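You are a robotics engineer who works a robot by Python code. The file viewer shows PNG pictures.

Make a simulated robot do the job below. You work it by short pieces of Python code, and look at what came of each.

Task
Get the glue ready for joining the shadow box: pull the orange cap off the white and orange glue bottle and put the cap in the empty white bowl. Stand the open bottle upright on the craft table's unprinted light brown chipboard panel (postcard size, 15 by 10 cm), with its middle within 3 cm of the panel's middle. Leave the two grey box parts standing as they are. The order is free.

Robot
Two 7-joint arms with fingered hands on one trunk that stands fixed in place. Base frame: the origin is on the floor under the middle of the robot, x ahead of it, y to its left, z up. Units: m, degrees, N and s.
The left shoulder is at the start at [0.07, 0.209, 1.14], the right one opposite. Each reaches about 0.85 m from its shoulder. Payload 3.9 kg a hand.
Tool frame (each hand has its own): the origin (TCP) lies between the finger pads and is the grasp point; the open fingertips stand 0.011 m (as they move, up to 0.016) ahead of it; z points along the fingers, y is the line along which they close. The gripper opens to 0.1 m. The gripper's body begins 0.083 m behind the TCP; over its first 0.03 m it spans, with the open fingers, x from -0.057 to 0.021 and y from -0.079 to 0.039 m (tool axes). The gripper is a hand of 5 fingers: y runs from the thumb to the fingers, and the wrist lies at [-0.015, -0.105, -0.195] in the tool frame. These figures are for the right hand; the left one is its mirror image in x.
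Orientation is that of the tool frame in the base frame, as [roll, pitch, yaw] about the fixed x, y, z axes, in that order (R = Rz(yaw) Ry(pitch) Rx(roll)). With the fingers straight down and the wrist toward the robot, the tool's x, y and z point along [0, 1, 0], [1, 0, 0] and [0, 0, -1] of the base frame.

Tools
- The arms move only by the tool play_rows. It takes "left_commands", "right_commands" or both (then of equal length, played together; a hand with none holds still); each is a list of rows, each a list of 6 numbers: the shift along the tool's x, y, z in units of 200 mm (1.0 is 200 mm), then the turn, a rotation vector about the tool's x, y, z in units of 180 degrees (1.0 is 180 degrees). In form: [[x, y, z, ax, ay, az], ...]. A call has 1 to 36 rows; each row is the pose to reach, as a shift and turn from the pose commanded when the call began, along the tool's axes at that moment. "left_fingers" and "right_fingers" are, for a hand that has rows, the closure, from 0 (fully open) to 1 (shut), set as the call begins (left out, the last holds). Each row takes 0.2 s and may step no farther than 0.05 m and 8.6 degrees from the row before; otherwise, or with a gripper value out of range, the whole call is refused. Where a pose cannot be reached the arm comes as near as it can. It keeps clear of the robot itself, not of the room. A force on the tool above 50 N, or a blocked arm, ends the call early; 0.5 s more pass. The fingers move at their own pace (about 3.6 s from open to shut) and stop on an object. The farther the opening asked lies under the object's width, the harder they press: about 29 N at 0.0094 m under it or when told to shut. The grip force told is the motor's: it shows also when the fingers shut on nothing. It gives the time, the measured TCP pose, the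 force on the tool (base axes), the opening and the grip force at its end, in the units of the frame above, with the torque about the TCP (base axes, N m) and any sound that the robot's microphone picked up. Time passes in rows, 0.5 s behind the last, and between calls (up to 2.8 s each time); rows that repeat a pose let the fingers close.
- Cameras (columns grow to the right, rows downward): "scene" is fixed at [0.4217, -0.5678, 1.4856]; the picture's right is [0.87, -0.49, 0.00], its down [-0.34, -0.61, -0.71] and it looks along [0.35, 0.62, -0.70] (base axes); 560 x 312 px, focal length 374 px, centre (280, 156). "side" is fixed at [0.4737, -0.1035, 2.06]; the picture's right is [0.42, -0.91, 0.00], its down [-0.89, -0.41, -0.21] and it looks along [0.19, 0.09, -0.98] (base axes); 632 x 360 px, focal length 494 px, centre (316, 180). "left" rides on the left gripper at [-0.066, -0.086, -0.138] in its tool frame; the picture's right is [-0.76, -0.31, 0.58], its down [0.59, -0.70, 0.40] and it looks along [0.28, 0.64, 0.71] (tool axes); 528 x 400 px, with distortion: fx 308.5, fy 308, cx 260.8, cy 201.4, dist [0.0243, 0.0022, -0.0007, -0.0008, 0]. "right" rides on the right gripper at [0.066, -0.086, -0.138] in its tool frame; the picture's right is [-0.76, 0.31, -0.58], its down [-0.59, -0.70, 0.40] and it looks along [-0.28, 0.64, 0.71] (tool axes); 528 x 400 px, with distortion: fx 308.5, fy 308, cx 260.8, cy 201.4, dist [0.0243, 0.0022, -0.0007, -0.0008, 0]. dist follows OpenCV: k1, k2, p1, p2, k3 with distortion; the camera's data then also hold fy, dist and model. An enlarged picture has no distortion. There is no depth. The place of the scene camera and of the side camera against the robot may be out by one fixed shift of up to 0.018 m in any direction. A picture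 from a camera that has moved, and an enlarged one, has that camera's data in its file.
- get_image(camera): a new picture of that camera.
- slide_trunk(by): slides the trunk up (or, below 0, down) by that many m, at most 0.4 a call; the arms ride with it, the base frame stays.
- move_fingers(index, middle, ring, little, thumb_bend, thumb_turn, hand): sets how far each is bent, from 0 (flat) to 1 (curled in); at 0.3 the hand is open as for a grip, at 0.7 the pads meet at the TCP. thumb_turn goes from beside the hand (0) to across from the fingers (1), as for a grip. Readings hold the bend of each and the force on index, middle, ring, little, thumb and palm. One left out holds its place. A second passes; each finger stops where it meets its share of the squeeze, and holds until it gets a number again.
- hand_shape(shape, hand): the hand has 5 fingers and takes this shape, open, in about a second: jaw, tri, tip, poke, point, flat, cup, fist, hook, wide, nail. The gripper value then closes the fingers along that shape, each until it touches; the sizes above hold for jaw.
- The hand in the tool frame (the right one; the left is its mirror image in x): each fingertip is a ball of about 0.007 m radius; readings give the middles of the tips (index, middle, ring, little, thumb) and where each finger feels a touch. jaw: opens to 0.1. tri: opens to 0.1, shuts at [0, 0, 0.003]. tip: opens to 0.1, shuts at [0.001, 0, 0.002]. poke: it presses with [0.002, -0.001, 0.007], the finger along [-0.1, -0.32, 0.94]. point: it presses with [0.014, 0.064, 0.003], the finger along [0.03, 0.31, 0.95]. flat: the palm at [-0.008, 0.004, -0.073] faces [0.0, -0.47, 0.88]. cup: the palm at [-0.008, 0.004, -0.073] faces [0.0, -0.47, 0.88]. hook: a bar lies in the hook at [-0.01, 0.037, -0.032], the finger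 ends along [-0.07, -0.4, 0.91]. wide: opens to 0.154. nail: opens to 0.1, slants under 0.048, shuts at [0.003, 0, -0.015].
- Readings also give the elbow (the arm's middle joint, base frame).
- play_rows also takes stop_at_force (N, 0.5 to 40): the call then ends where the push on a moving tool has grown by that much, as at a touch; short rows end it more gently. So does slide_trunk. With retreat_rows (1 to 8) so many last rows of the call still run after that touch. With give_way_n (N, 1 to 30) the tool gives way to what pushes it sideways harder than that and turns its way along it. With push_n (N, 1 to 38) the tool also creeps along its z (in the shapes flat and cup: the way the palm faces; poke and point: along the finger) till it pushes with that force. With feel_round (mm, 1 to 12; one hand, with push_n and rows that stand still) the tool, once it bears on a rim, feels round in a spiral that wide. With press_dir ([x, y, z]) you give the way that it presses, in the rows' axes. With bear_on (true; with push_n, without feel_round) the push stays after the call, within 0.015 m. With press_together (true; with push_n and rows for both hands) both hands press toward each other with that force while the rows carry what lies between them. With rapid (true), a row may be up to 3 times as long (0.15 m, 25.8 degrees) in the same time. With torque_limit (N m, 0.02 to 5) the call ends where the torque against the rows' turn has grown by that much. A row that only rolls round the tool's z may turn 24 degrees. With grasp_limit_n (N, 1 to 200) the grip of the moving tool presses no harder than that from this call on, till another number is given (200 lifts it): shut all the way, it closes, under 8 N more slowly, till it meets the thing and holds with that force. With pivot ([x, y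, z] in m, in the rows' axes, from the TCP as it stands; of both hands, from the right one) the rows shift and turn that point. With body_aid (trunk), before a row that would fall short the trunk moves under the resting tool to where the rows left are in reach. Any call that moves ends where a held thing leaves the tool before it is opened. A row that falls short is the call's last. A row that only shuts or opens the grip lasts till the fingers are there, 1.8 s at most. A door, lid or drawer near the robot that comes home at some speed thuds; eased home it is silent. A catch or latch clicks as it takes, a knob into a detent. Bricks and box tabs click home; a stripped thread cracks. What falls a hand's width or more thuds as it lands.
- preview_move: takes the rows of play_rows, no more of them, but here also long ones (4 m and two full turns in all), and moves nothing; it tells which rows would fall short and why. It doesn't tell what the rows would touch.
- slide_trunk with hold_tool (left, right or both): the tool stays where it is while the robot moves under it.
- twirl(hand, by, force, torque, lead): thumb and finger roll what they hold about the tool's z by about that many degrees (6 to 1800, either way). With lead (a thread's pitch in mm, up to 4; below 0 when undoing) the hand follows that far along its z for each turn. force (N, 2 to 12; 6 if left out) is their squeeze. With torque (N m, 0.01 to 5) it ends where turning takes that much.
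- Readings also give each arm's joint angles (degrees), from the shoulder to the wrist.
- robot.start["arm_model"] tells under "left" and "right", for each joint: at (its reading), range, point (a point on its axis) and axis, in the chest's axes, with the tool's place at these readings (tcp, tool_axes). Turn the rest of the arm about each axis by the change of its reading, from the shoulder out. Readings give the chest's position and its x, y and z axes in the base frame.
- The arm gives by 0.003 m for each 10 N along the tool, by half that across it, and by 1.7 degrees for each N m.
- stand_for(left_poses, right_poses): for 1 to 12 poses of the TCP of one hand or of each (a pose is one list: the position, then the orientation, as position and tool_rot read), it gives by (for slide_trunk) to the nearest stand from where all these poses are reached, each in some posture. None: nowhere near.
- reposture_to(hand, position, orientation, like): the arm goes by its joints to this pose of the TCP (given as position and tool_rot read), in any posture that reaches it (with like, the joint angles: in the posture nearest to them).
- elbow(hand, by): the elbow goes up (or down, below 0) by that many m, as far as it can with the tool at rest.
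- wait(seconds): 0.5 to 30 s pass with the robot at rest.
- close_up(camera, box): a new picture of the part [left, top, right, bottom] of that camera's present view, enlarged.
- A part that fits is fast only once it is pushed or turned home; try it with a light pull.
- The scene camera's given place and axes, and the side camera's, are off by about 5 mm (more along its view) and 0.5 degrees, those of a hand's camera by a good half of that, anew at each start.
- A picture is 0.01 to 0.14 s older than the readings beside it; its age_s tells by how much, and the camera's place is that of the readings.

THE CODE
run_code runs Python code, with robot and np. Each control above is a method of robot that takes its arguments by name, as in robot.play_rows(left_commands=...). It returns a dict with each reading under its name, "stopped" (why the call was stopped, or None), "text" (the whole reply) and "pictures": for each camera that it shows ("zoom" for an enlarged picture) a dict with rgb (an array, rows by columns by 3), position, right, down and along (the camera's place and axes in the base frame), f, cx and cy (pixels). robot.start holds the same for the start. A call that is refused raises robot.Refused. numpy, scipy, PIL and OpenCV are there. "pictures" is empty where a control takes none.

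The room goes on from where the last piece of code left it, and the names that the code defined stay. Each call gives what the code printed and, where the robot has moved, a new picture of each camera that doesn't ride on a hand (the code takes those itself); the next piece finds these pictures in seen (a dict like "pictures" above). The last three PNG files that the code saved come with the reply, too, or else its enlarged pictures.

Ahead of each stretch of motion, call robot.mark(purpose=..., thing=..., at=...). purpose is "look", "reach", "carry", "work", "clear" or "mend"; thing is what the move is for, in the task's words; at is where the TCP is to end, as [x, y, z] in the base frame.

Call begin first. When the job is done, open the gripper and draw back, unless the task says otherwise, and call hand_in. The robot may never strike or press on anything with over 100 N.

Request:
begin()

```text
The code runs in /workdir/runs/start0.
time: 0.0
left_position: [0.5364, 0.268, 1.0507]
left_tool_rot: [180.0, 0.0, 90.0]
left_wrist_force: [0.0, -0.3, 0.3]
left_torque: [0.03, -0.01, 0.0]
left_grip_width: 0.0999
left_finger_force: 0.0
left_shape: jaw
left_bend: [0.3, 0.3, 0.3, 0.3, 0.3, 0.98]
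left_finger forces: [0.0, 0.0, 0.0, 0.1, 0.0, 0.0]
left_fingertips: [[-0.0065, 0.0556, 0.0], [0.0114, 0.0571, 0.0046], [0.0281, 0.0579, -0.0002], [0.043, 0.0543, -0.0217], [0.0006, -0.058, 0.0033]]
left_joint angles: [164.5, 58.8, 22.3, 116.2, 77.1, 60.4, -151.3]
left_elbow: [0.1385, 0.4473, 1.2832]
right_position: [0.5691, -0.1905, 0.9558]
right_tool_rot: [180.0, 0.0, 90.0]
right_wrist_force: [0.8, 1.1, 0.4]
right_torque: [-0.01, -0.01, 0.04]
right_grip_width: 0.0998
right_finger_force: 0.1
right_shape: jaw
right_bend: [0.3, 0.3, 0.3, 0.3, 0.3, 0.98]
right_finger forces: [0.0, 0.0, 0.0, 0.0, 0.1, 0.0]
right_fingertips: [[0.006, 0.0546, -0.0002], [-0.0107, 0.0565, 0.0044], [-0.0286, 0.0567, -0.0005], [-0.0431, 0.053, -0.022], [0.0006, -0.0583, 0.0028]]
right_joint angles: [153.2, -17.3, -8.4, 113.8, -102.1, 17.6, 105.4]
right_elbow: [0.2209, -0.1254, 1.3757]
trunk travel left (down, up): [-0.782, 0.058]
chest position: [-0.0002, -0.0004, 1.1409]
chest axes: [[1.0, 0.0, 0.0], [0.0, 1.0, 0.0], [0.0, 0.0, 1.0]]
at 0 s; pictures: scene, side
```

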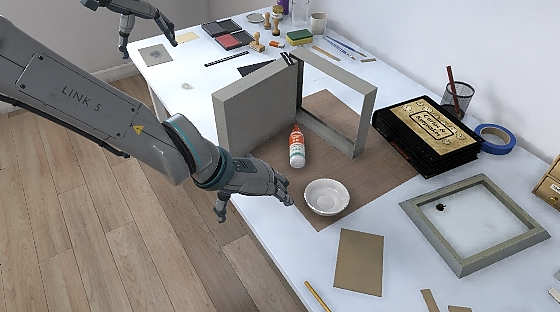

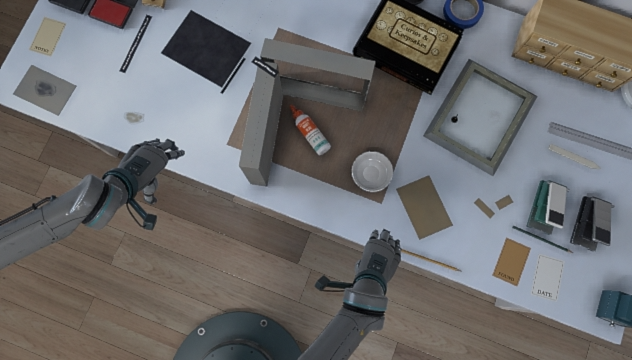

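```python
from PIL import Image
import json
print(robot.start.keys())
for k,v in robot.start['pictures'].items():
    print(k,{a:b for a,b in v.items() if a!='rgb'})
print(robot.start['arm_model'])
def save(p,name,s=1):
    im=Image.fromarray(np.asarray(p['rgb']).astype('uint8'))
    if s!=1: im=im.resize((int(im.width*s),int(im.height*s)),Image.LANCZOS)
    im.save(name)
z1=robot.close_up(camera='side',box=[230,20,450,250])
print(z1['text']); 
p=z1['pictures']['zoom']; print(p['rgb'].shape,{a:b for a,b in p.items() if a!='rgb'})
save(p,'a.png',2)
z2=robot.close_up(camera='scene',box=[200,40,400,240])
p=z2['pictures']['zoom']; print(p['rgb'].shape,{a:b for a,b in p.items() if a!='rgb'})
save(p,'b.png',2)
```

```text
dict_keys(['stopped', 'text', 'time', 'left_position', 'left_tool_rot', 'left_wrist_force', 'left_torque', 'left_grip_width', 'left_finger_force', 'left_shape', 'left_bend', 'left_finger forces', 'left_fingertips', 'left_joint angles', 'left_elbow', 'right_position', 'right_tool_rot', 'right_wrist_force', 'right_torque', 'right_grip_width', 'right_finger_force', 'right_shape', 'right_bend', 'right_finger forces', 'right_fingertips', 'right_joint angles', 'right_elbow', 'trunk travel left (down, up)', 'chest position', 'chest axes', 'pictures', 'arm_model'])
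scene {'position': array([ 0.4217, -0.5678,  1.4856]), 'right': array([ 0.8713, -0.4908,  0.    ]), 'down': array([-0.3448, -0.612 , -0.7117]), 'along': array([ 0.3493,  0.6201, -0.7025]), 'f': 373.6, 'cx': 280.0, 'cy': 156.0, 'age_s': 0.041}
right {'position': array([ 0.4823, -0.1231,  1.0931]), 'right': array([ 0.3066, -0.7581,  0.5756]), 'down': array([-0.7029, -0.5881, -0.4001]), 'along': array([ 0.6419, -0.2818, -0.7131]), 'f': 308.5, 'cx': 260.8, 'cy': 201.4, 'fy': 308.0, 'dist': array([ 0.0243,  0.0022, -0.0007, -0.0008,  0.    ]), 'model': 'radial', 'age_s': 0.021}
left {'position': array([0.449 , 0.2014, 1.1875]), 'right': array([-0.3071, -0.7565, -0.5774]), 'down': array([-0.7022,  0.5896, -0.399 ]), 'along': array([ 0.6423,  0.2829, -0.7123]), 'f': 308.5, 'cx': 260.8, 'cy': 201.4, 'fy': 308.0, 'dist': array([ 0.0243,  0.0022, -0.0007, -0.0008,  0.    ]), 'model': 'radial', 'age_s': 0.032}
side {'position': array([ 0.4737, -0.1035,  2.06  ]), 'right': array([ 0.4203, -0.9074,  0.    ]), 'down': array([-0.8876, -0.4111, -0.208 ]), 'along': array([ 0.1887,  0.0874, -0.9781]), 'f': 494.5, 'cx': 316.0, 'cy': 180.0, 'age_s': 0.032}
{'left': {'at': [164.47, 58.82, 22.34, 116.21, 77.1, 60.42, -151.27], 'range': [[-66.0, 170.0], [-23.0, 147.0], [-147.0, 147.0], [2.0, 144.0], [-164.0, 164.0], [-164.0, 164.0], [-172.0, 172.0]], 'point': [[0.07, 0.1395, 0.0], [0.07, 0.2087, 0.0], [0.082, 0.2827, 0.0431], [0.139, 0.4494, 0.1457], [0.2435, 0.4098, 0.1424], [0.4305, 0.2829, 0.1054], [0.4636, 0.2829, 0.0615]], 'axis': [[0.0, -1.0, 0.0], [-0.9635, 0.0, 0.2678], [-0.1386, -0.8555, -0.4988], [0.1543, 0.4789, -0.8642], [-0.8165, 0.5544, 0.1614], [0.0315, 0.7593, 0.65], [-0.6019, 0.0, 0.7986]], 'slides': [False, False, False, False, False, False, False], 'tcp': [0.5357, 0.2679, -0.0895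], 'tool_axes': [[0.0001, 1.0, 0.0], [1.0, -0.0001, 0.0001], [0.0001, 0.0, -1.0]]}, 'right': {'at': [153.18, -17.26, -8.4, 113.76, -102.14, 17.6, 105.44], 'range': [[-66.0, 170.0], [-23.0, 147.0], [-147.0, 147.0], [2.0, 144.0], [-164.0, 164.0], [-164.0, 164.0], [-172.0, 172.0]], 'point': [[0.07, -0.1395, 0.0], [0.07, -0.2087, 0.0], [0.1072, -0.1831, 0.0737], [0.2209, -0.1274, 0.2335], [0.3137, -0.1477, 0.1745], [0.4631, -0.2043, 0.0103], [0.4963, -0.2043, -0.0336]], 'axis': [[0.0, -1.0, 0.0], [0.8924, 0.0, -0.4512], [0.4309, 0.2966, 0.8523], [-0.002, 0.9447, -0.3278], [0.6523, -0.2472, -0.7166], [0.9676, 0.2306, 0.1032], [0.6021, -0.0003, -0.7984]], 'slides': [False, False, False, False, False, False, False], 'tcp': [0.5684, -0.1894, -0.1846], 'tool_axes': [[0.0001, 1.0, -0.0003], [1.0, -0.0001, 0.0004], [0.0004, -0.0003, -1.0]]}}
1.57 times; it has an f, cx and cy of its own
(360, 632, 3) {'position': array([ 0.4737, -0.1035,  2.06  ]), 'right': array([ 0.4203, -0.9074,  0.    ]), 'down': array([-0.8876, -0.4111, -0.208 ]), 'along': array([ 0.1887,  0.0874, -0.9781]), 'f': 774.1, 'cx': 278.4, 'cy': 250.4, 'age_s': 0.032}
(312, 560, 3) {'position': array([ 0.4217, -0.5678,  1.4856]), 'right': array([ 0.8713, -0.4908,  0.    ]), 'down': array([-0.3448, -0.612 , -0.7117]), 'along': array([ 0.3493,  0.6201, -0.7025]), 'f': 582.8, 'cx': 248.8, 'cy': 181.0, 'age_s': 0.041}
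at 0 s; pictures: a.png, b.png
```

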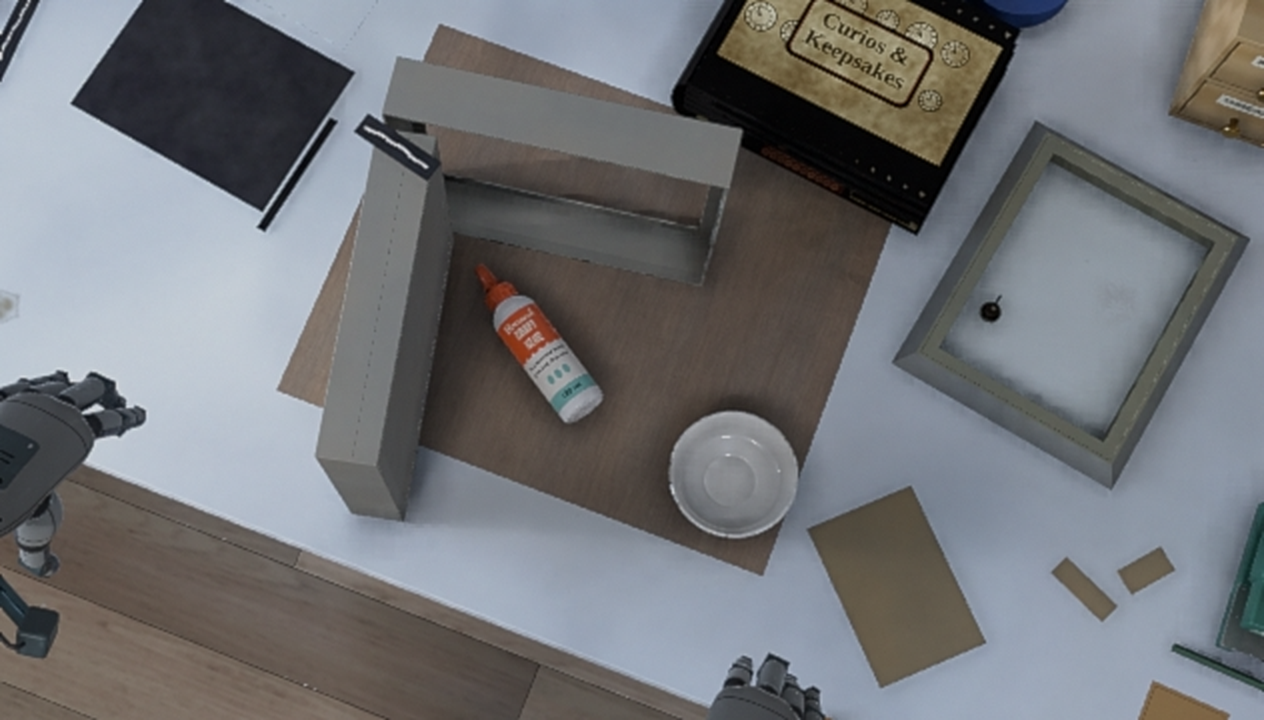

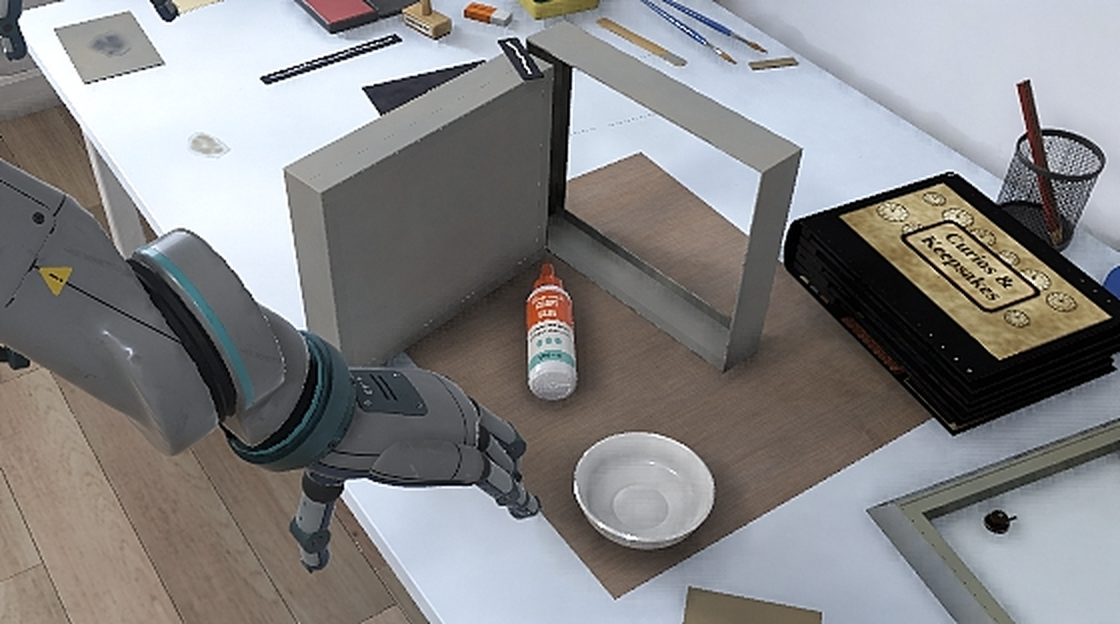

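```python
zs=robot.close_up(camera='side',box=[275,95,345,165])['pictures']['zoom']
save(zs,'a.png',2); print(zs['f'],zs['cx'],zs['cy'])
zc=robot.close_up(camera='scene',box=[270,115,325,175])['pictures']['zoom']
save(zc,'b.png',2); print(zc['f'],zc['cx'],zc['cy'])
r0=robot.get_image(camera='right')['pictures']['right']
l0=robot.get_image(camera='left')['pictures']['left']
Image.fromarray(np.hstack([l0['rgb'],r0['rgb']]).astype('uint8')).resize((1584,600),Image.LANCZOS).save('c.png')
```

```text
2543.4 346.9 437.1
1942.5 189.0 213.2
at 0 s; pictures: a.png, b.png, c.png
```

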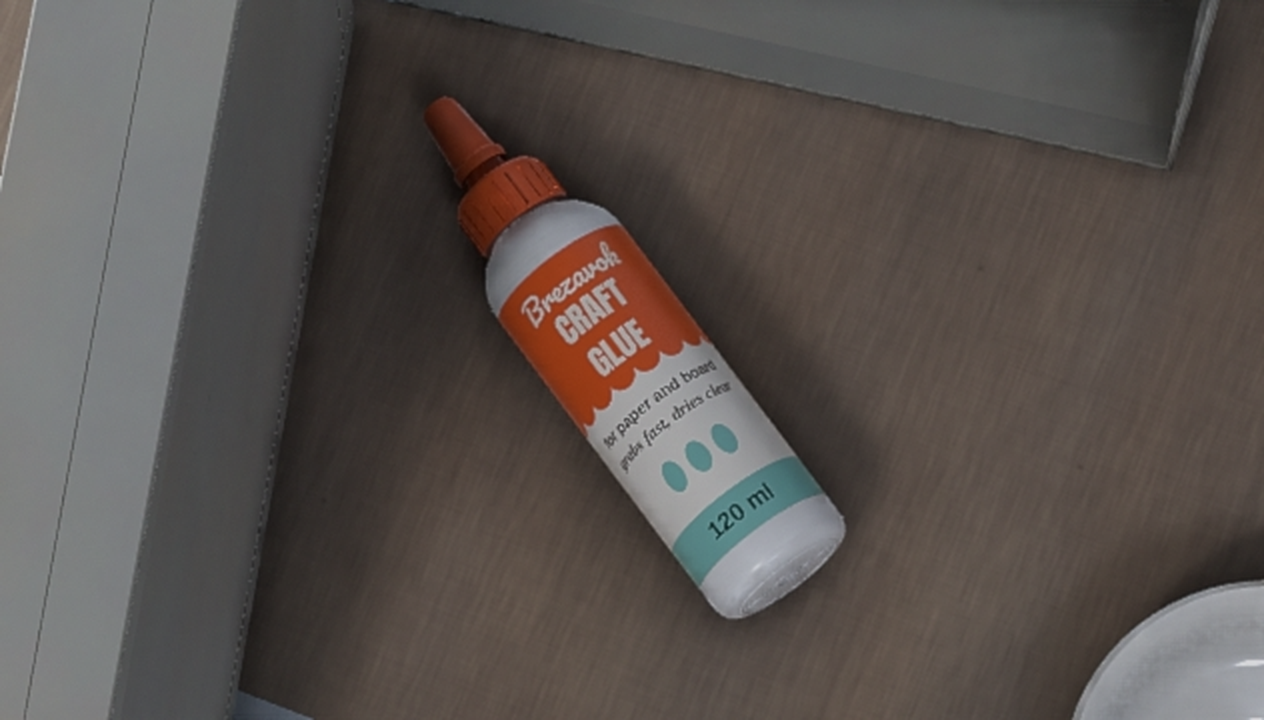

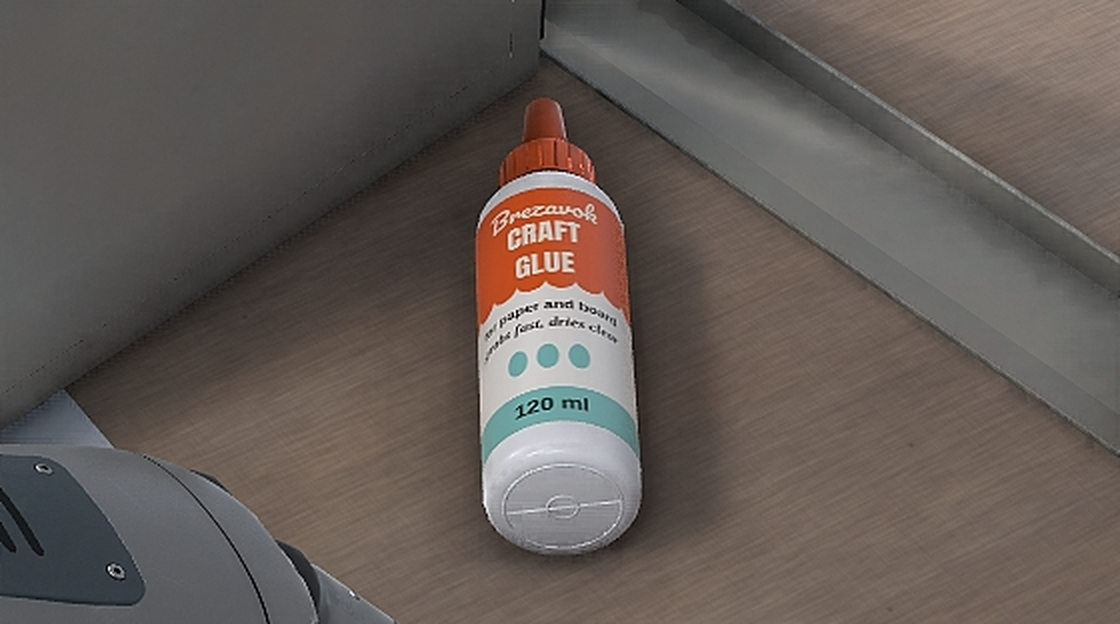

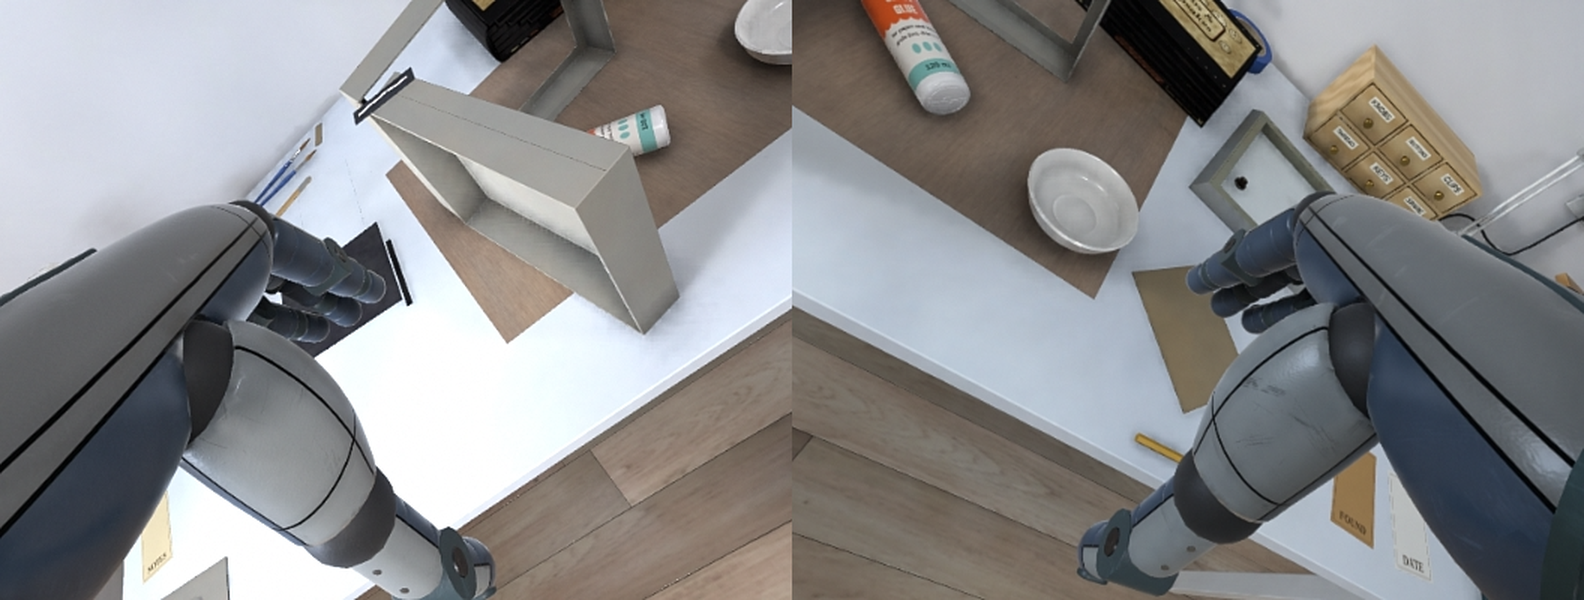

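```python
import cv2
from scipy.spatial.transform import Rotation as Rot
def ray(p,u,v):
    f=p['f']; fy=p.get('fy',f)
    if 'dist' in p and p['dist'] is not None:
        K=np.array([[f,0,p['cx']],[0,fy,p['cy']],[0,0,1]])
        x,y=cv2.undistortPoints(np.array([[[u,v]]],float),K,np.array(p['dist'],float))[0,0]
    else: x,y=(u-p['cx'])/f,(v-p['cy'])/fy
    d=np.array(p['along'])+x*np.array(p['right'])+y*np.array(p['down'])
    return np.array(p['position']),d/np.linalg.norm(d)
def tri(rays):
    A=np.zeros((3,3));b=np.zeros(3)
    for o,d in rays:
        M=np.eye(3)-np.outer(d,d);A+=M;b+=M@o
    x=np.linalg.solve(A,b)
    return x,[round(float(np.linalg.norm(np.cross(x-o,d))),4) for o,d in rays]
def onz(r,z):
    o,d=r; return o+d*(z-o[2])/d[2]
def proj(p,X):
    X=np.atleast_2d(X)-np.array(p['position'])
    x=X@p['right']/(X@p['along']); y=X@p['down']/(X@p['along'])
    if 'dist' in p and p['dist'] is not None:
        k1,k2,p1,p2,k3=p['dist']; r2=x*x+y*y; s=1+k1*r2+k2*r2*r2
        x,y=x*s+2*p1*x*y+p2*(r2+2*x*x), y*s+p1*(r2+2*y*y)+2*p2*x*y
    return np.c_[x*p['f']+p['cx'],y*p.get('fy',p['f'])+p['cy']]
np.set_printoptions(precision=4,suppress=True)
zr=robot.close_up(camera='right',box=[30,0,330,290])['pictures']['zoom']; save(zr,'a.png',2)
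zl=robot.close_up(camera='left',box=[220,0,528,240])['pictures']['zoom']; save(zl,'b.png',2)
zc2=robot.close_up(camera='scene',box=[280,160,420,310])['pictures']['zoom']; save(zc2,'c.png',2)
print({a:b for a,b in zr.items() if a!='rgb'})
```

```text
{'position': array([ 0.4823, -0.1231,  1.0931]), 'right': array([ 0.3066, -0.7581,  0.5756]), 'down': array([-0.7029, -0.5881, -0.4001]), 'along': array([ 0.6419, -0.2818, -0.7131]), 'f': 428.1, 'cx': 366.8, 'cy': 276.3, 'age_s': 0.021}
at 0 s; pictures: a.png, b.png, c.png
```

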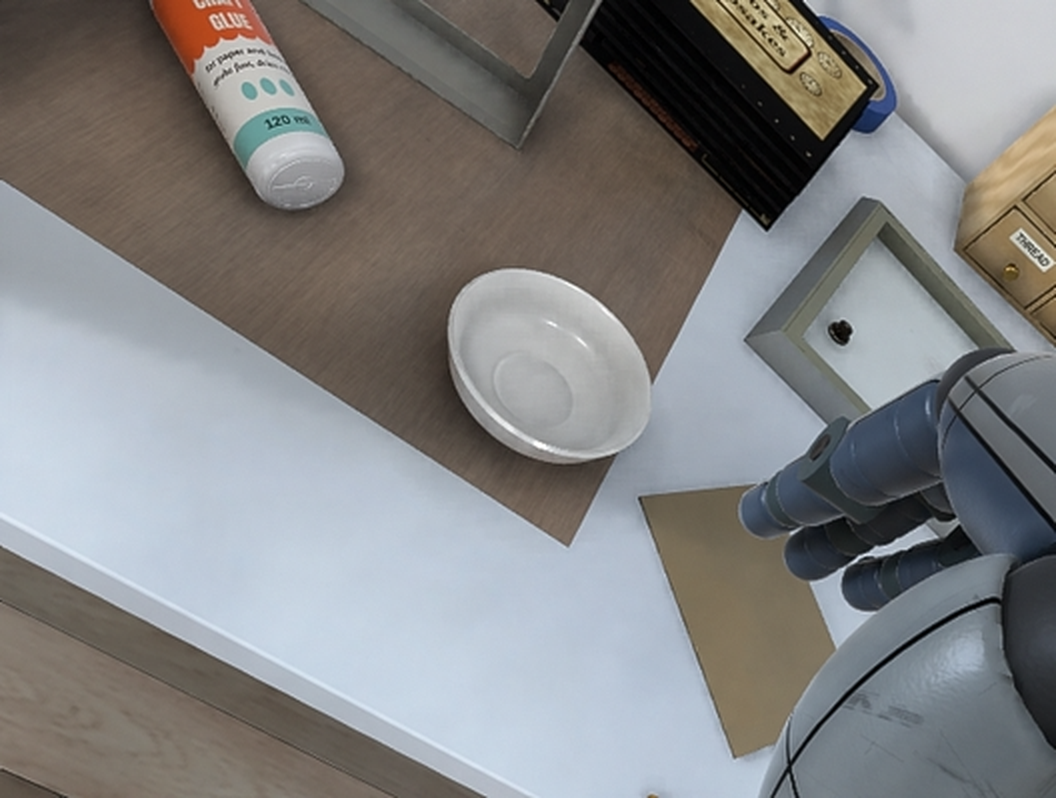

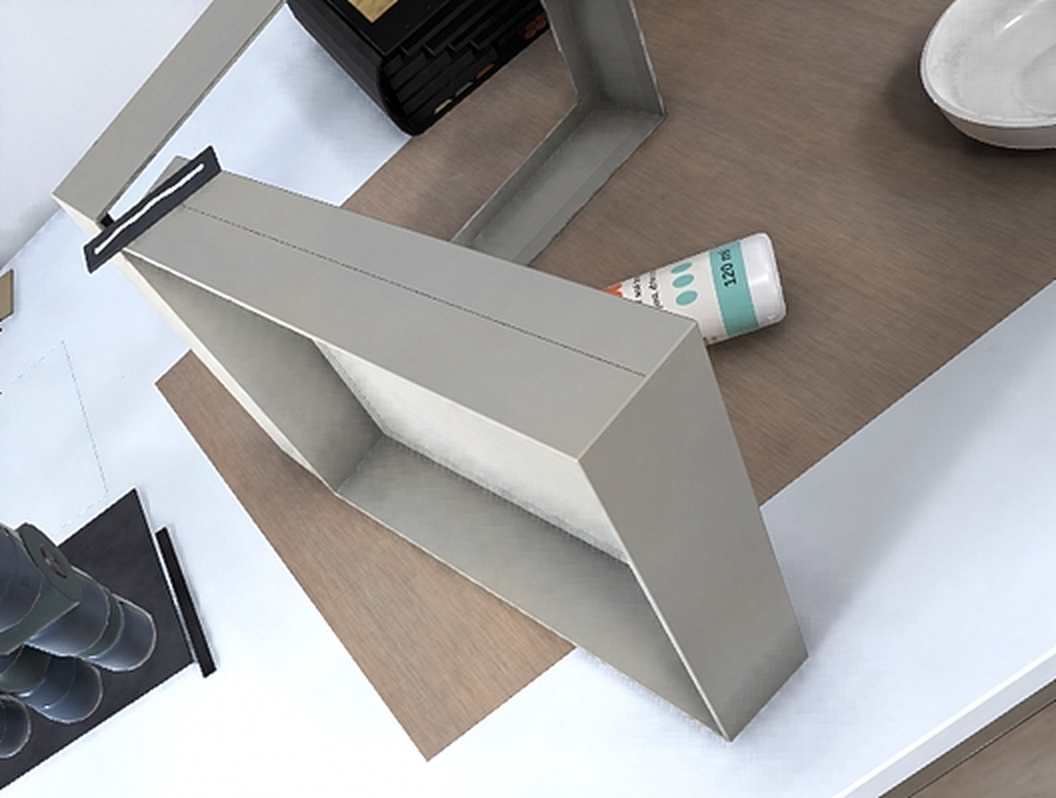

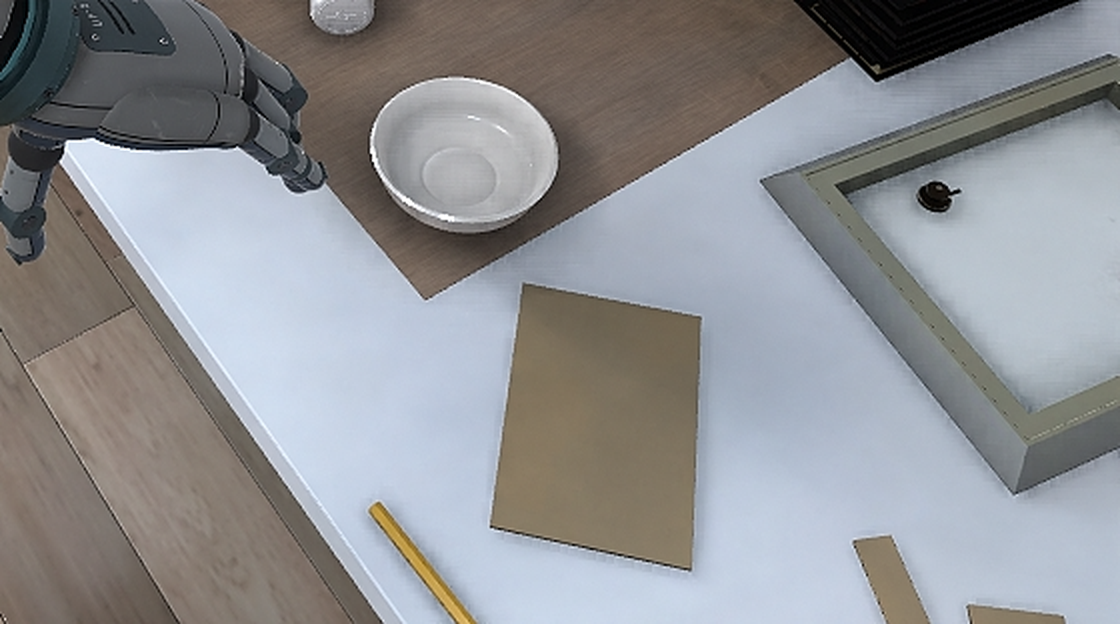

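```python
S1=z1['pictures']['zoom']; C1=z2['pictures']['zoom']
pics={'S1':(S1,'side'),'C1':(C1,'scene'),'zs':(zs,'side'),'zc':(zc,'scene'),'zr':(zr,'right'),'zl':(zl,'left'),'zc2':(zc2,'scene')}
obs={
'mat_near':[('S1',763,575),('C1',615,599),('zr',569,547),('zc2',427,300)],
'mat_left':[('S1',277,390),('zl',428,761)],
'mat_far':[('S1',441,24),('zl',156,383),('C1',641,152)],
'frame_bot':[('zs',1168,167),('C1',724,371),('zr',518,149),('zl',665,115)],
'frame_top':[('S1',730,187),('C1',765,171)],
'frame_top2':[('S1',742,129),('C1',802,150)],
'frame_top3':[('S1',398,57),('C1',563,21),('zl',52,194)],
'box_top_near':[('S1',379,462),('C1',322,192),('zl',696,322)],
'box_top_near2':[('S1',317,455),('C1',284,168),('zl',580,459)],
'box_bot_near':[('S1',404,520),('zl',808,656)],
'box_bot_near2':[('S1',351,513),('zl',730,741)],
'p1':[('S1',808,530),('zr',639,497),('zc2',523,283)],
'p2':[('S1',912,487),('zc2',702,317)],
'p3':[('S1',986,642),('zc2',692,569)],
'p4':[('S1',881,687),('zr',735,758),('zc2',490,526)],
'fr':[('S1',893,360),('zr',745,340),('zc2',761,181)],
'dot2':[('zs',699,456),('zc',547,356),('zr',269,88),('zl',683,283)],
'dot1':[('zs',675,476),('zc',517,364),('zr',251,90),('zl',686,299)],
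'dot3':[('zs',724,439),('zc',579,356),('zr',286,88),('zl',682,269)],
'bowl_bot':[('S1',729,480),('zr',532,391),('zc2',459,177)],
'botc':[('zs',789,581),('zc',563,507),('zr',304,183)],
}
for k,o in obs.items():
    print(k,*tri([ray(pics[n][0],u/2,v/2) for n,u,v in o]))
from scipy.optimize import least_squares
cams=['side','scene','right','left']
def adj(p,c,x):
    i=cams.index(c); t=x[6*i:6*i+3]+(x[24:27] if i<2 else 0); R=Rot.from_rotvec(x[6*i+3:6*i+6]).as_matrix()
    q=dict(p); q['position']=np.array(p['position'])+t
    for a in('right','down','along'): q[a]=R@np.array(p[a])
    return q
keys=list(obs)
def res(x):
    r=[]
    for j,k in enumerate(keys):
        X=x[28+3*j:31+3*j]
        for n,u,v in obs[k]:
            p,c=pics[n]; r+=list((proj(adj(p,c,x),X)[0]-[u/2,v/2])/ (0.6 if p['f']<1200 else 1.2))
        if k in('mat_near','mat_left','mat_far','p1','p2','p3','p4','box_bot_near','box_bot_near2','frame_bot'): r.append((X[2]-x[27])/0.0015)
    for i in range(4):
        s=1 if i<2 else .55
        r+=list(x[6*i:6*i+3]/(0.004*s))+list(x[6*i+3:6*i+6]/(np.radians(.4)*s))
    r+=list(x[24:27]/0.008)
    return np.array(r)
x0=np.r_[np.zeros(27),0.75,np.concatenate([tri([ray(pics[n][0],u/2,v/2) for n,u,v in obs[k]])[0] for k in keys])]
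sol=least_squares(res,x0); xc=sol.x
print(sol.cost,len(sol.fun)); print(xc[:24].reshape(4,6),xc[24:28])
P={k:xc[28+3*j:31+3*j] for j,k in enumerate(keys)}
for k in P: print(k,P[k])
print([np.linalg.norm(P[a]-P[b]) for a,b in[('p1','p2'),('p2','p3'),('p3','p4'),('p4','p1')]])
print(np.sqrt(np.diag(np.linalg.inv(sol.jac.T@sol.jac)))[24:34])
```

```text
mat_near [ 0.743  -0.1766  0.7387] [0.0023, 0.0026, 0.007, 0.0027]
mat_left [0.7181 0.2837 0.714 ] [0.0053, 0.0053]
mat_far [1.0966 0.3038 0.7339] [0.0022, 0.0058, 0.0037]
frame_bot [ 0.9595 -0.0237  0.7393] [0.0045, 0.0051, 0.0022, 0.0072]
frame_top [ 0.9632 -0.0228  0.9604] [0.0013, 0.0013]
frame_top2 [ 1.0112 -0.0114  0.9571] [0.0003, 0.0003]
frame_top3 [0.9531 0.2532 0.9565] [0.0019, 0.0027, 0.0043]
box_top_near [0.6549 0.1233 0.9525] [0.0049, 0.0057, 0.0102]
box_top_near2 [0.6414 0.1672 0.9519] [0.0042, 0.006, 0.0099]
box_bot_near [0.6521 0.124  0.7335] [0.0075, 0.0075]
box_bot_near2 [0.6389 0.1688 0.7326] [0.0072, 0.0072]
p1 [ 0.7959 -0.1958  0.7393] [0.0016, 0.0052, 0.0039]
p2 [ 0.87   -0.2621  0.7436] [0.0012, 0.0012]
p3 [ 0.7715 -0.3709  0.74  ] [0.001, 0.001]
p4 [ 0.6948 -0.3056  0.7409] [0.0032, 0.0062, 0.0032]
fr [ 0.9695 -0.2052  0.7366] [0.0027, 0.005, 0.0025]
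dot2 [0.8201 0.0537 0.7771] [0.0047, 0.0056, 0.002, 0.0081]
dot1 [0.8132 0.0575 0.7748] [0.0046, 0.0052, 0.0014, 0.0081]
dot3 [0.827  0.0495 0.7775] [0.0047, 0.0056, 0.002, 0.0082]
bowl_bot [ 0.8075 -0.1159  0.7407] [0.0018, 0.0052, 0.0037]
botc [0.8089 0.0234 0.7551] [0.0006, 0.0037, 0.0034]
16.34384730019342 159
[[-0.0013  0.0006 -0.0005 -0.0029 -0.0024  0.0033]
 [-0.0017 -0.0013 -0.0005 -0.0003 -0.0049  0.0029]
 [-0.0023  0.0001 -0.0001 -0.0014  0.0013  0.0026]
 [ 0.0033  0.0001  0.0003  0.0015  0.0021 -0.0006]] [-0.0121 -0.0027 -0.0037  0.7404]
mat_near [ 0.7328 -0.1798  0.7393]
mat_left [0.703  0.2749 0.7404]
mat_far [1.0817 0.2987 0.7399]
frame_bot [ 0.9503 -0.0247  0.741 ]
frame_top [ 0.9504 -0.0262  0.9596]
frame_top2 [ 0.9983 -0.0148  0.9565]
frame_top3 [0.9387 0.2489 0.96  ]
box_top_near [0.6458 0.121  0.9525]
box_top_near2 [0.6321 0.1643 0.953 ]
box_bot_near [0.645  0.1215 0.7403]
box_bot_near2 [0.632  0.1655 0.7409]
p1 [ 0.7863 -0.198   0.7406]
p2 [ 0.8599 -0.2655  0.7413]
p3 [ 0.7606 -0.375   0.74  ]
p4 [ 0.6868 -0.3082  0.74  ]
fr [ 0.9578 -0.207   0.739 ]
dot2 [0.8114 0.0517 0.7788]
dot1 [0.8046 0.0555 0.7766]
dot3 [0.8182 0.0477 0.7794]
bowl_bot [ 0.7961 -0.1191  0.7442]
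botc [0.7959 0.0181 0.7604]
[np.float64(0.09987891958988511), np.float64(0.1478121909543545), np.float64(0.09956321137226146), np.float64(0.14852190218208883)]
[0.004  0.0042 0.0049 0.0035 0.0026 0.0023 0.0035 0.0026 0.0026 0.0037]
at 0 s; pictures: none, as the robot has not moved
```

```python
A={n:adj(p,c,xc) for n,(p,c) in pics.items()}
def T(*o): return tri([ray(A[n],u/2,v/2) for n,u,v in o])
def Z(n,u,v,z): return onz(ray(A[n],u/2,v/2),z)
print('tip',T(('zs',436,104),('zc',543,104)))
za=0.7605
tip=Z('zs',436,104,za); bot=Z('zs',789,581,za)
ax=(tip-bot); L=np.linalg.norm(ax); ax/=L
print(tip,bot,L,ax,np.degrees(np.arctan2(ax[1],ax[0])))
nrm=np.array([-ax[1],ax[0],0])
for name,a,b in [('captop',(425,116),(453,98)),('cap low',(455,172),(493,143)),('flange',(457,183),(504,150)),('collar top',(459,208),(536,158)),('collar bot',(483,255),(567,194)),('shoulder',(497,315),(622,224)),('body',(672,548),(797,457)),('body low',(700,589),(825,493))]:
    a=Z('zs',*a,za);b=Z('zs',*b,za)
    print(name,'w',round((a-b)@nrm,4),'s',round((a-bot)@ax,4),round((b-bot)@ax,4),'off',round(((a+b)/2-bot)@nrm,4))
print('inner corner',Z('zc',540,52,0.7405), Z('S1',452,232,.7405))
print('box top far',T(('S1',438,138),('C1',553,66)))
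# bowl rim
for z in (0.77,0.78,0.79):
    print(z,[ (Z('S1',669,474,z)+Z('S1',798,474,z))/2,(Z('zc2',370,150,z)+Z('zc2',559,153,z))/2,(Z('zc2',460,77,z)+Z('zc2',468,225,z))/2 ],np.linalg.norm(Z('S1',669,474,z)-Z('S1',798,474,z)))
panel=np.mean([P[k] for k in('p1','p2','p3','p4')],0);print(panel)
save(robot.close_up(camera='side',box=[288,100,308,122])['pictures']['zoom'],'a.png',2)
save(robot.close_up(camera='side',box=[300,170,560,360])['pictures']['zoom'],'b.png',2)
save(robot.close_up(camera='side',box=[0,0,270,280])['pictures']['zoom'],'c.png',2)
```

```text
tip (array([0.8756, 0.1598, 0.7605]), [0.0, 0.0])
[0.8756 0.1598 0.7605] [0.7953 0.018  0.7605] 0.16295254926201583 [0.4929 0.8701 0.    ] 60.46868383232975
captop w 0.0091 s 0.1619 0.1617 off -0.0002
cap low w 0.013 s 0.1442 0.145 off 0.0003
flange w 0.0156 s 0.1413 0.1417 off 0.0004
collar top w 0.0249 s 0.1352 0.1348 off -0.0007
collar bot w 0.0282 s 0.1207 0.1217 off 0.0
shoulder w 0.0419 s 0.1047 0.1063 off -0.0003
body w 0.0415 s 0.0252 0.0264 off -0.0008
body low w 0.0422 s 0.0118 0.0141 off -0.0007
inner corner [0.9003 0.2015 0.7405] [0.9015 0.1996 0.7405]
box top far (array([0.894 , 0.1932, 0.9538]), [0.0002, 0.0002])
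0.77 [array([ 0.7962, -0.1201,  0.77  ]), array([ 0.7959, -0.1206,  0.77  ]), array([ 0.7972, -0.118 ,  0.77  ])] 0.11006119843377202
0.78 [array([ 0.7936, -0.12  ,  0.78  ]), array([ 0.7905, -0.1269,  0.78  ]), array([ 0.7917, -0.1244,  0.78  ])] 0.10920522157122496
0.79 [array([ 0.791 , -0.1199,  0.79  ]), array([ 0.785 , -0.1333,  0.79  ]), array([ 0.7863, -0.1308,  0.79  ])] 0.10834924470867785
[ 0.7734 -0.2867  0.7405]
at 0 s; pictures: a.png, b.png, c.png
```

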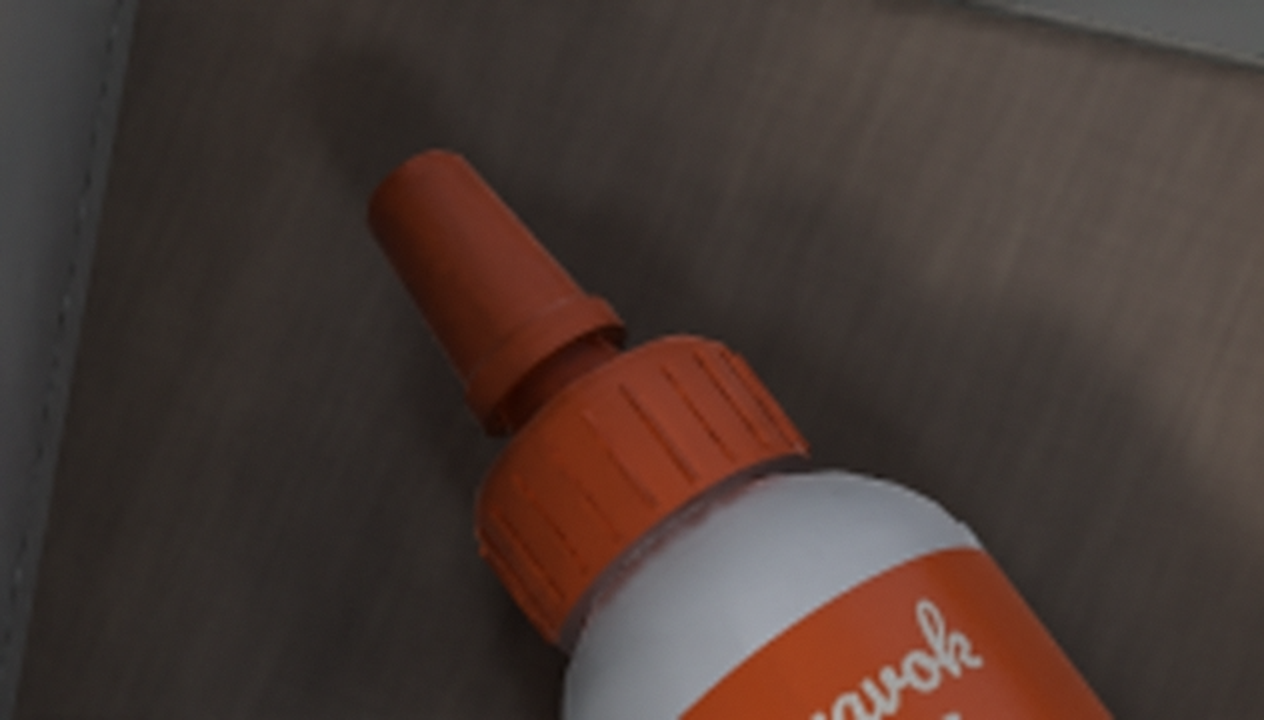

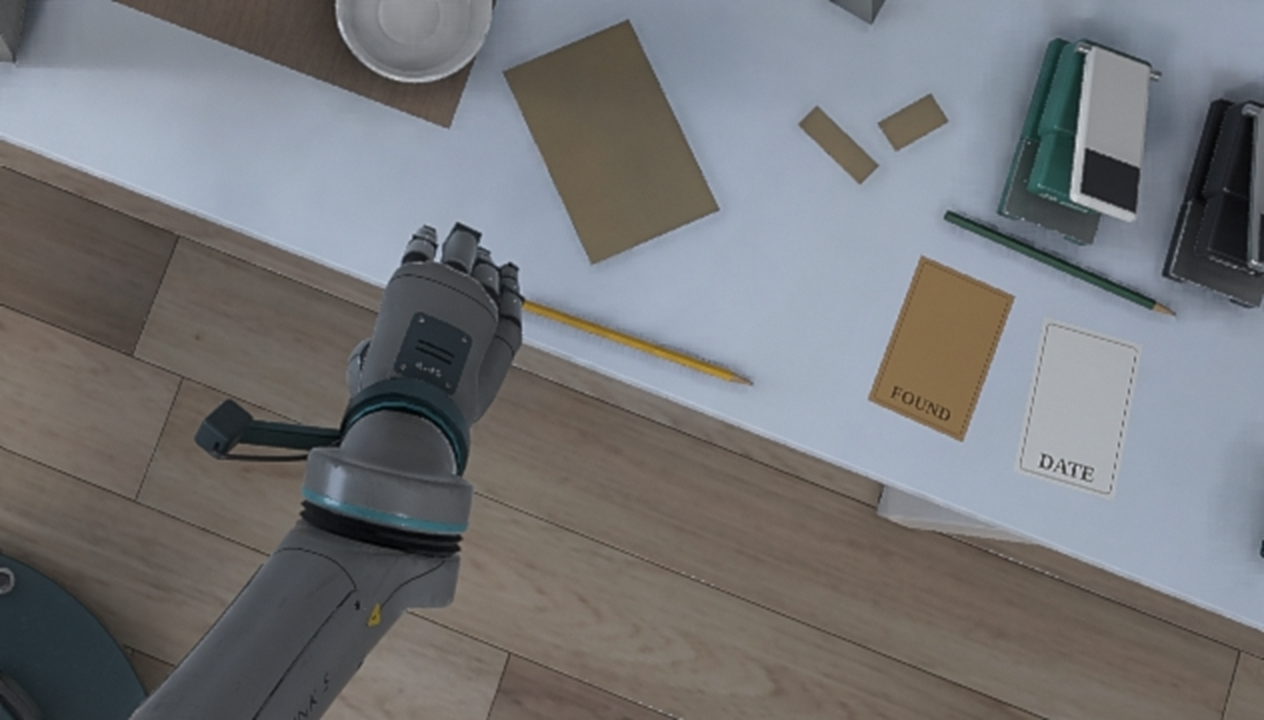

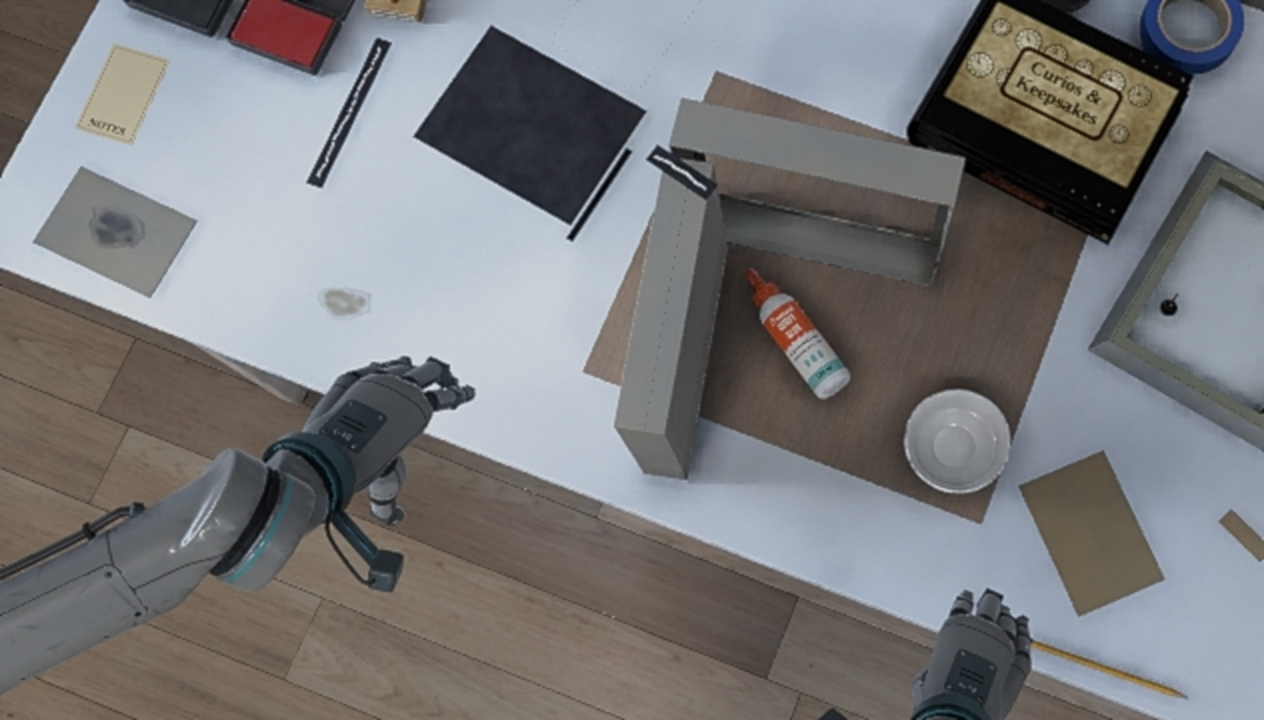

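```python
print('edge',Z('S1',100,468,.74),Z('S1',700,690,.74),Z('zc2',200,375,.74),Z('zc2',385,605,.74))
print('pencil',Z('zc2',376,508,.744))
AM=robot.start['arm_model']
def fk(h,q,chest):
    m=AM[h]; R=np.eye(3); t=np.zeros(3); pts=[]; axs=[]
    for i in range(7):
        p=np.array(m['point'][i]); a=np.array(m['axis'][i]); a=a/np.linalg.norm(a)
        pts.append(R@p+t+chest); axs.append(R@a)
        Ri=Rot.from_rotvec(a*np.radians(q[i]-m['at'][i])).as_matrix()
        t=t+R@(p-Ri@p); R=R@Ri
    return R@np.array(m['tcp'])+t+chest, R@np.array(m['tool_axes']).T, np.array(pts), np.array(axs)
def ik(h,p,R,q0,chest,w=1e-3):
    rg=np.array(AM[h]['range']); q0=np.clip(np.array(q0,float),rg[:,0]+2.01,rg[:,1]-2.01)
    def f(q):
        a,B,_,_=fk(h,q,chest)
        return np.r_[(a-p)*10,Rot.from_matrix(B@R.T).as_rotvec()*2,np.radians(q-q0)*w*20]
    s=least_squares(f,q0,bounds=(rg[:,0]+2,rg[:,1]-2))
    return s.x,np.linalg.norm(s.fun[:3])/10,np.degrees(np.linalg.norm(s.fun[3:6])/2)
def rpy(R): return list(Rot.from_matrix(R).as_euler('xyz',degrees=True))
def RM(e): return Rot.from_euler('xyz',e,degrees=True).as_matrix()
def grip_R(yaw,theta,phi):
    # tool x toward yaw; theta: fingers lean toward +x0 (wrist back); phi>0: wrist toward +y
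    R0=RM([180,0,yaw])
    return R0@Rot.from_euler('x',phi,degrees=True).as_matrix()@Rot.from_euler('y',theta,degrees=True).as_matrix()
W=np.array([-0.015,-0.105,-0.195])
for s in(0.035,0.05,0.08):
  for th,ph in[(0,0),(20,-10),(30,-10),(35,-10),(40,-10),(45,-10),(45,0),(55,-10)]:
    R=grip_R(60.5,th,ph); p=bot+ax*s+[0,0,0.002]; w=p+R@W
    r=robot.stand_for(right_poses=[list(p)+rpy(R)])
    print(s,th,ph,w,round(np.linalg.norm(w[:2]-[0.07,-0.209]),3),r['text'][:150] if isinstance(r,dict) else r)
save(robot.close_up(camera='scene',box=[120,90,310,240])['pictures']['zoom'],'a.png',2)
save(robot.close_up(camera='side',box=[70,125,200,245])['pictures']['zoom'],'b.png',2)
save(robot.close_up(camera='scene',box=[60,0,200,70])['pictures']['zoom'],'c.png',2)
```

```text
edge [0.5746 0.3823 0.74  ] [ 0.6199 -0.1702  0.74  ] [ 0.5988 -0.161   0.74  ] [ 0.6188 -0.3167  0.74  ]
pencil [ 0.6402 -0.2739  0.744 ]
0.035 0 0 [0.7138 0.0871 0.9575] 0.709 by: None
0.035 20 -10 [0.6558 0.0443 0.9197] 0.638 by: None
0.035 30 -10 [0.6437 0.017  0.9032] 0.617 by: None
0.035 35 -10 [0.6386 0.0043 0.8931] 0.607 by: None
0.035 40 -10 [ 0.634  -0.0077  0.8819] 0.599 by: None
0.035 45 -10 [ 0.6302 -0.019   0.8696] 0.592 by: -0.2
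0.035 45 0 [ 0.648  -0.0291  0.8898] 0.605 by: None
0.035 55 -10 [ 0.6246 -0.0386  0.8423] 0.58 by: -0.3
0.05 0 0 [0.7212 0.1002 0.9575] 0.721 by: None
0.05 20 -10 [0.6632 0.0574 0.9197] 0.65 by: None
0.05 30 -10 [0.6511 0.0301 0.9032] 0.628 by: None
0.05 35 -10 [0.646  0.0173 0.8931] 0.619 by: None
0.05 40 -10 [0.6414 0.0053 0.8819] 0.61 by: None
0.05 45 -10 [ 0.6376 -0.0059  0.8696] 0.603 by: None
0.05 45 0 [ 0.6554 -0.016   0.8898] 0.616 by: None
0.05 55 -10 [ 0.632  -0.0256  0.8423] 0.591 by: -0.3
0.08 0 0 [0.7359 0.1263 0.9575] 0.746 by: None
0.08 20 -10 [0.678  0.0835 0.9197] 0.675 by: None
0.08 30 -10 [0.6659 0.0562 0.9032] 0.652 by: None
0.08 35 -10 [0.6608 0.0434 0.8931] 0.642 by: None
0.08 40 -10 [0.6562 0.0314 0.8819] 0.634 by: None
0.08 45 -10 [0.6524 0.0202 0.8696] 0.626 by: None
0.08 45 0 [0.6702 0.0101 0.8898] 0.639 by: None
0.08 55 -10 [0.6468 0.0005 0.8423] 0.614 by: None
at 0 s; pictures: scene, side, a.png, b.png, c.png
```

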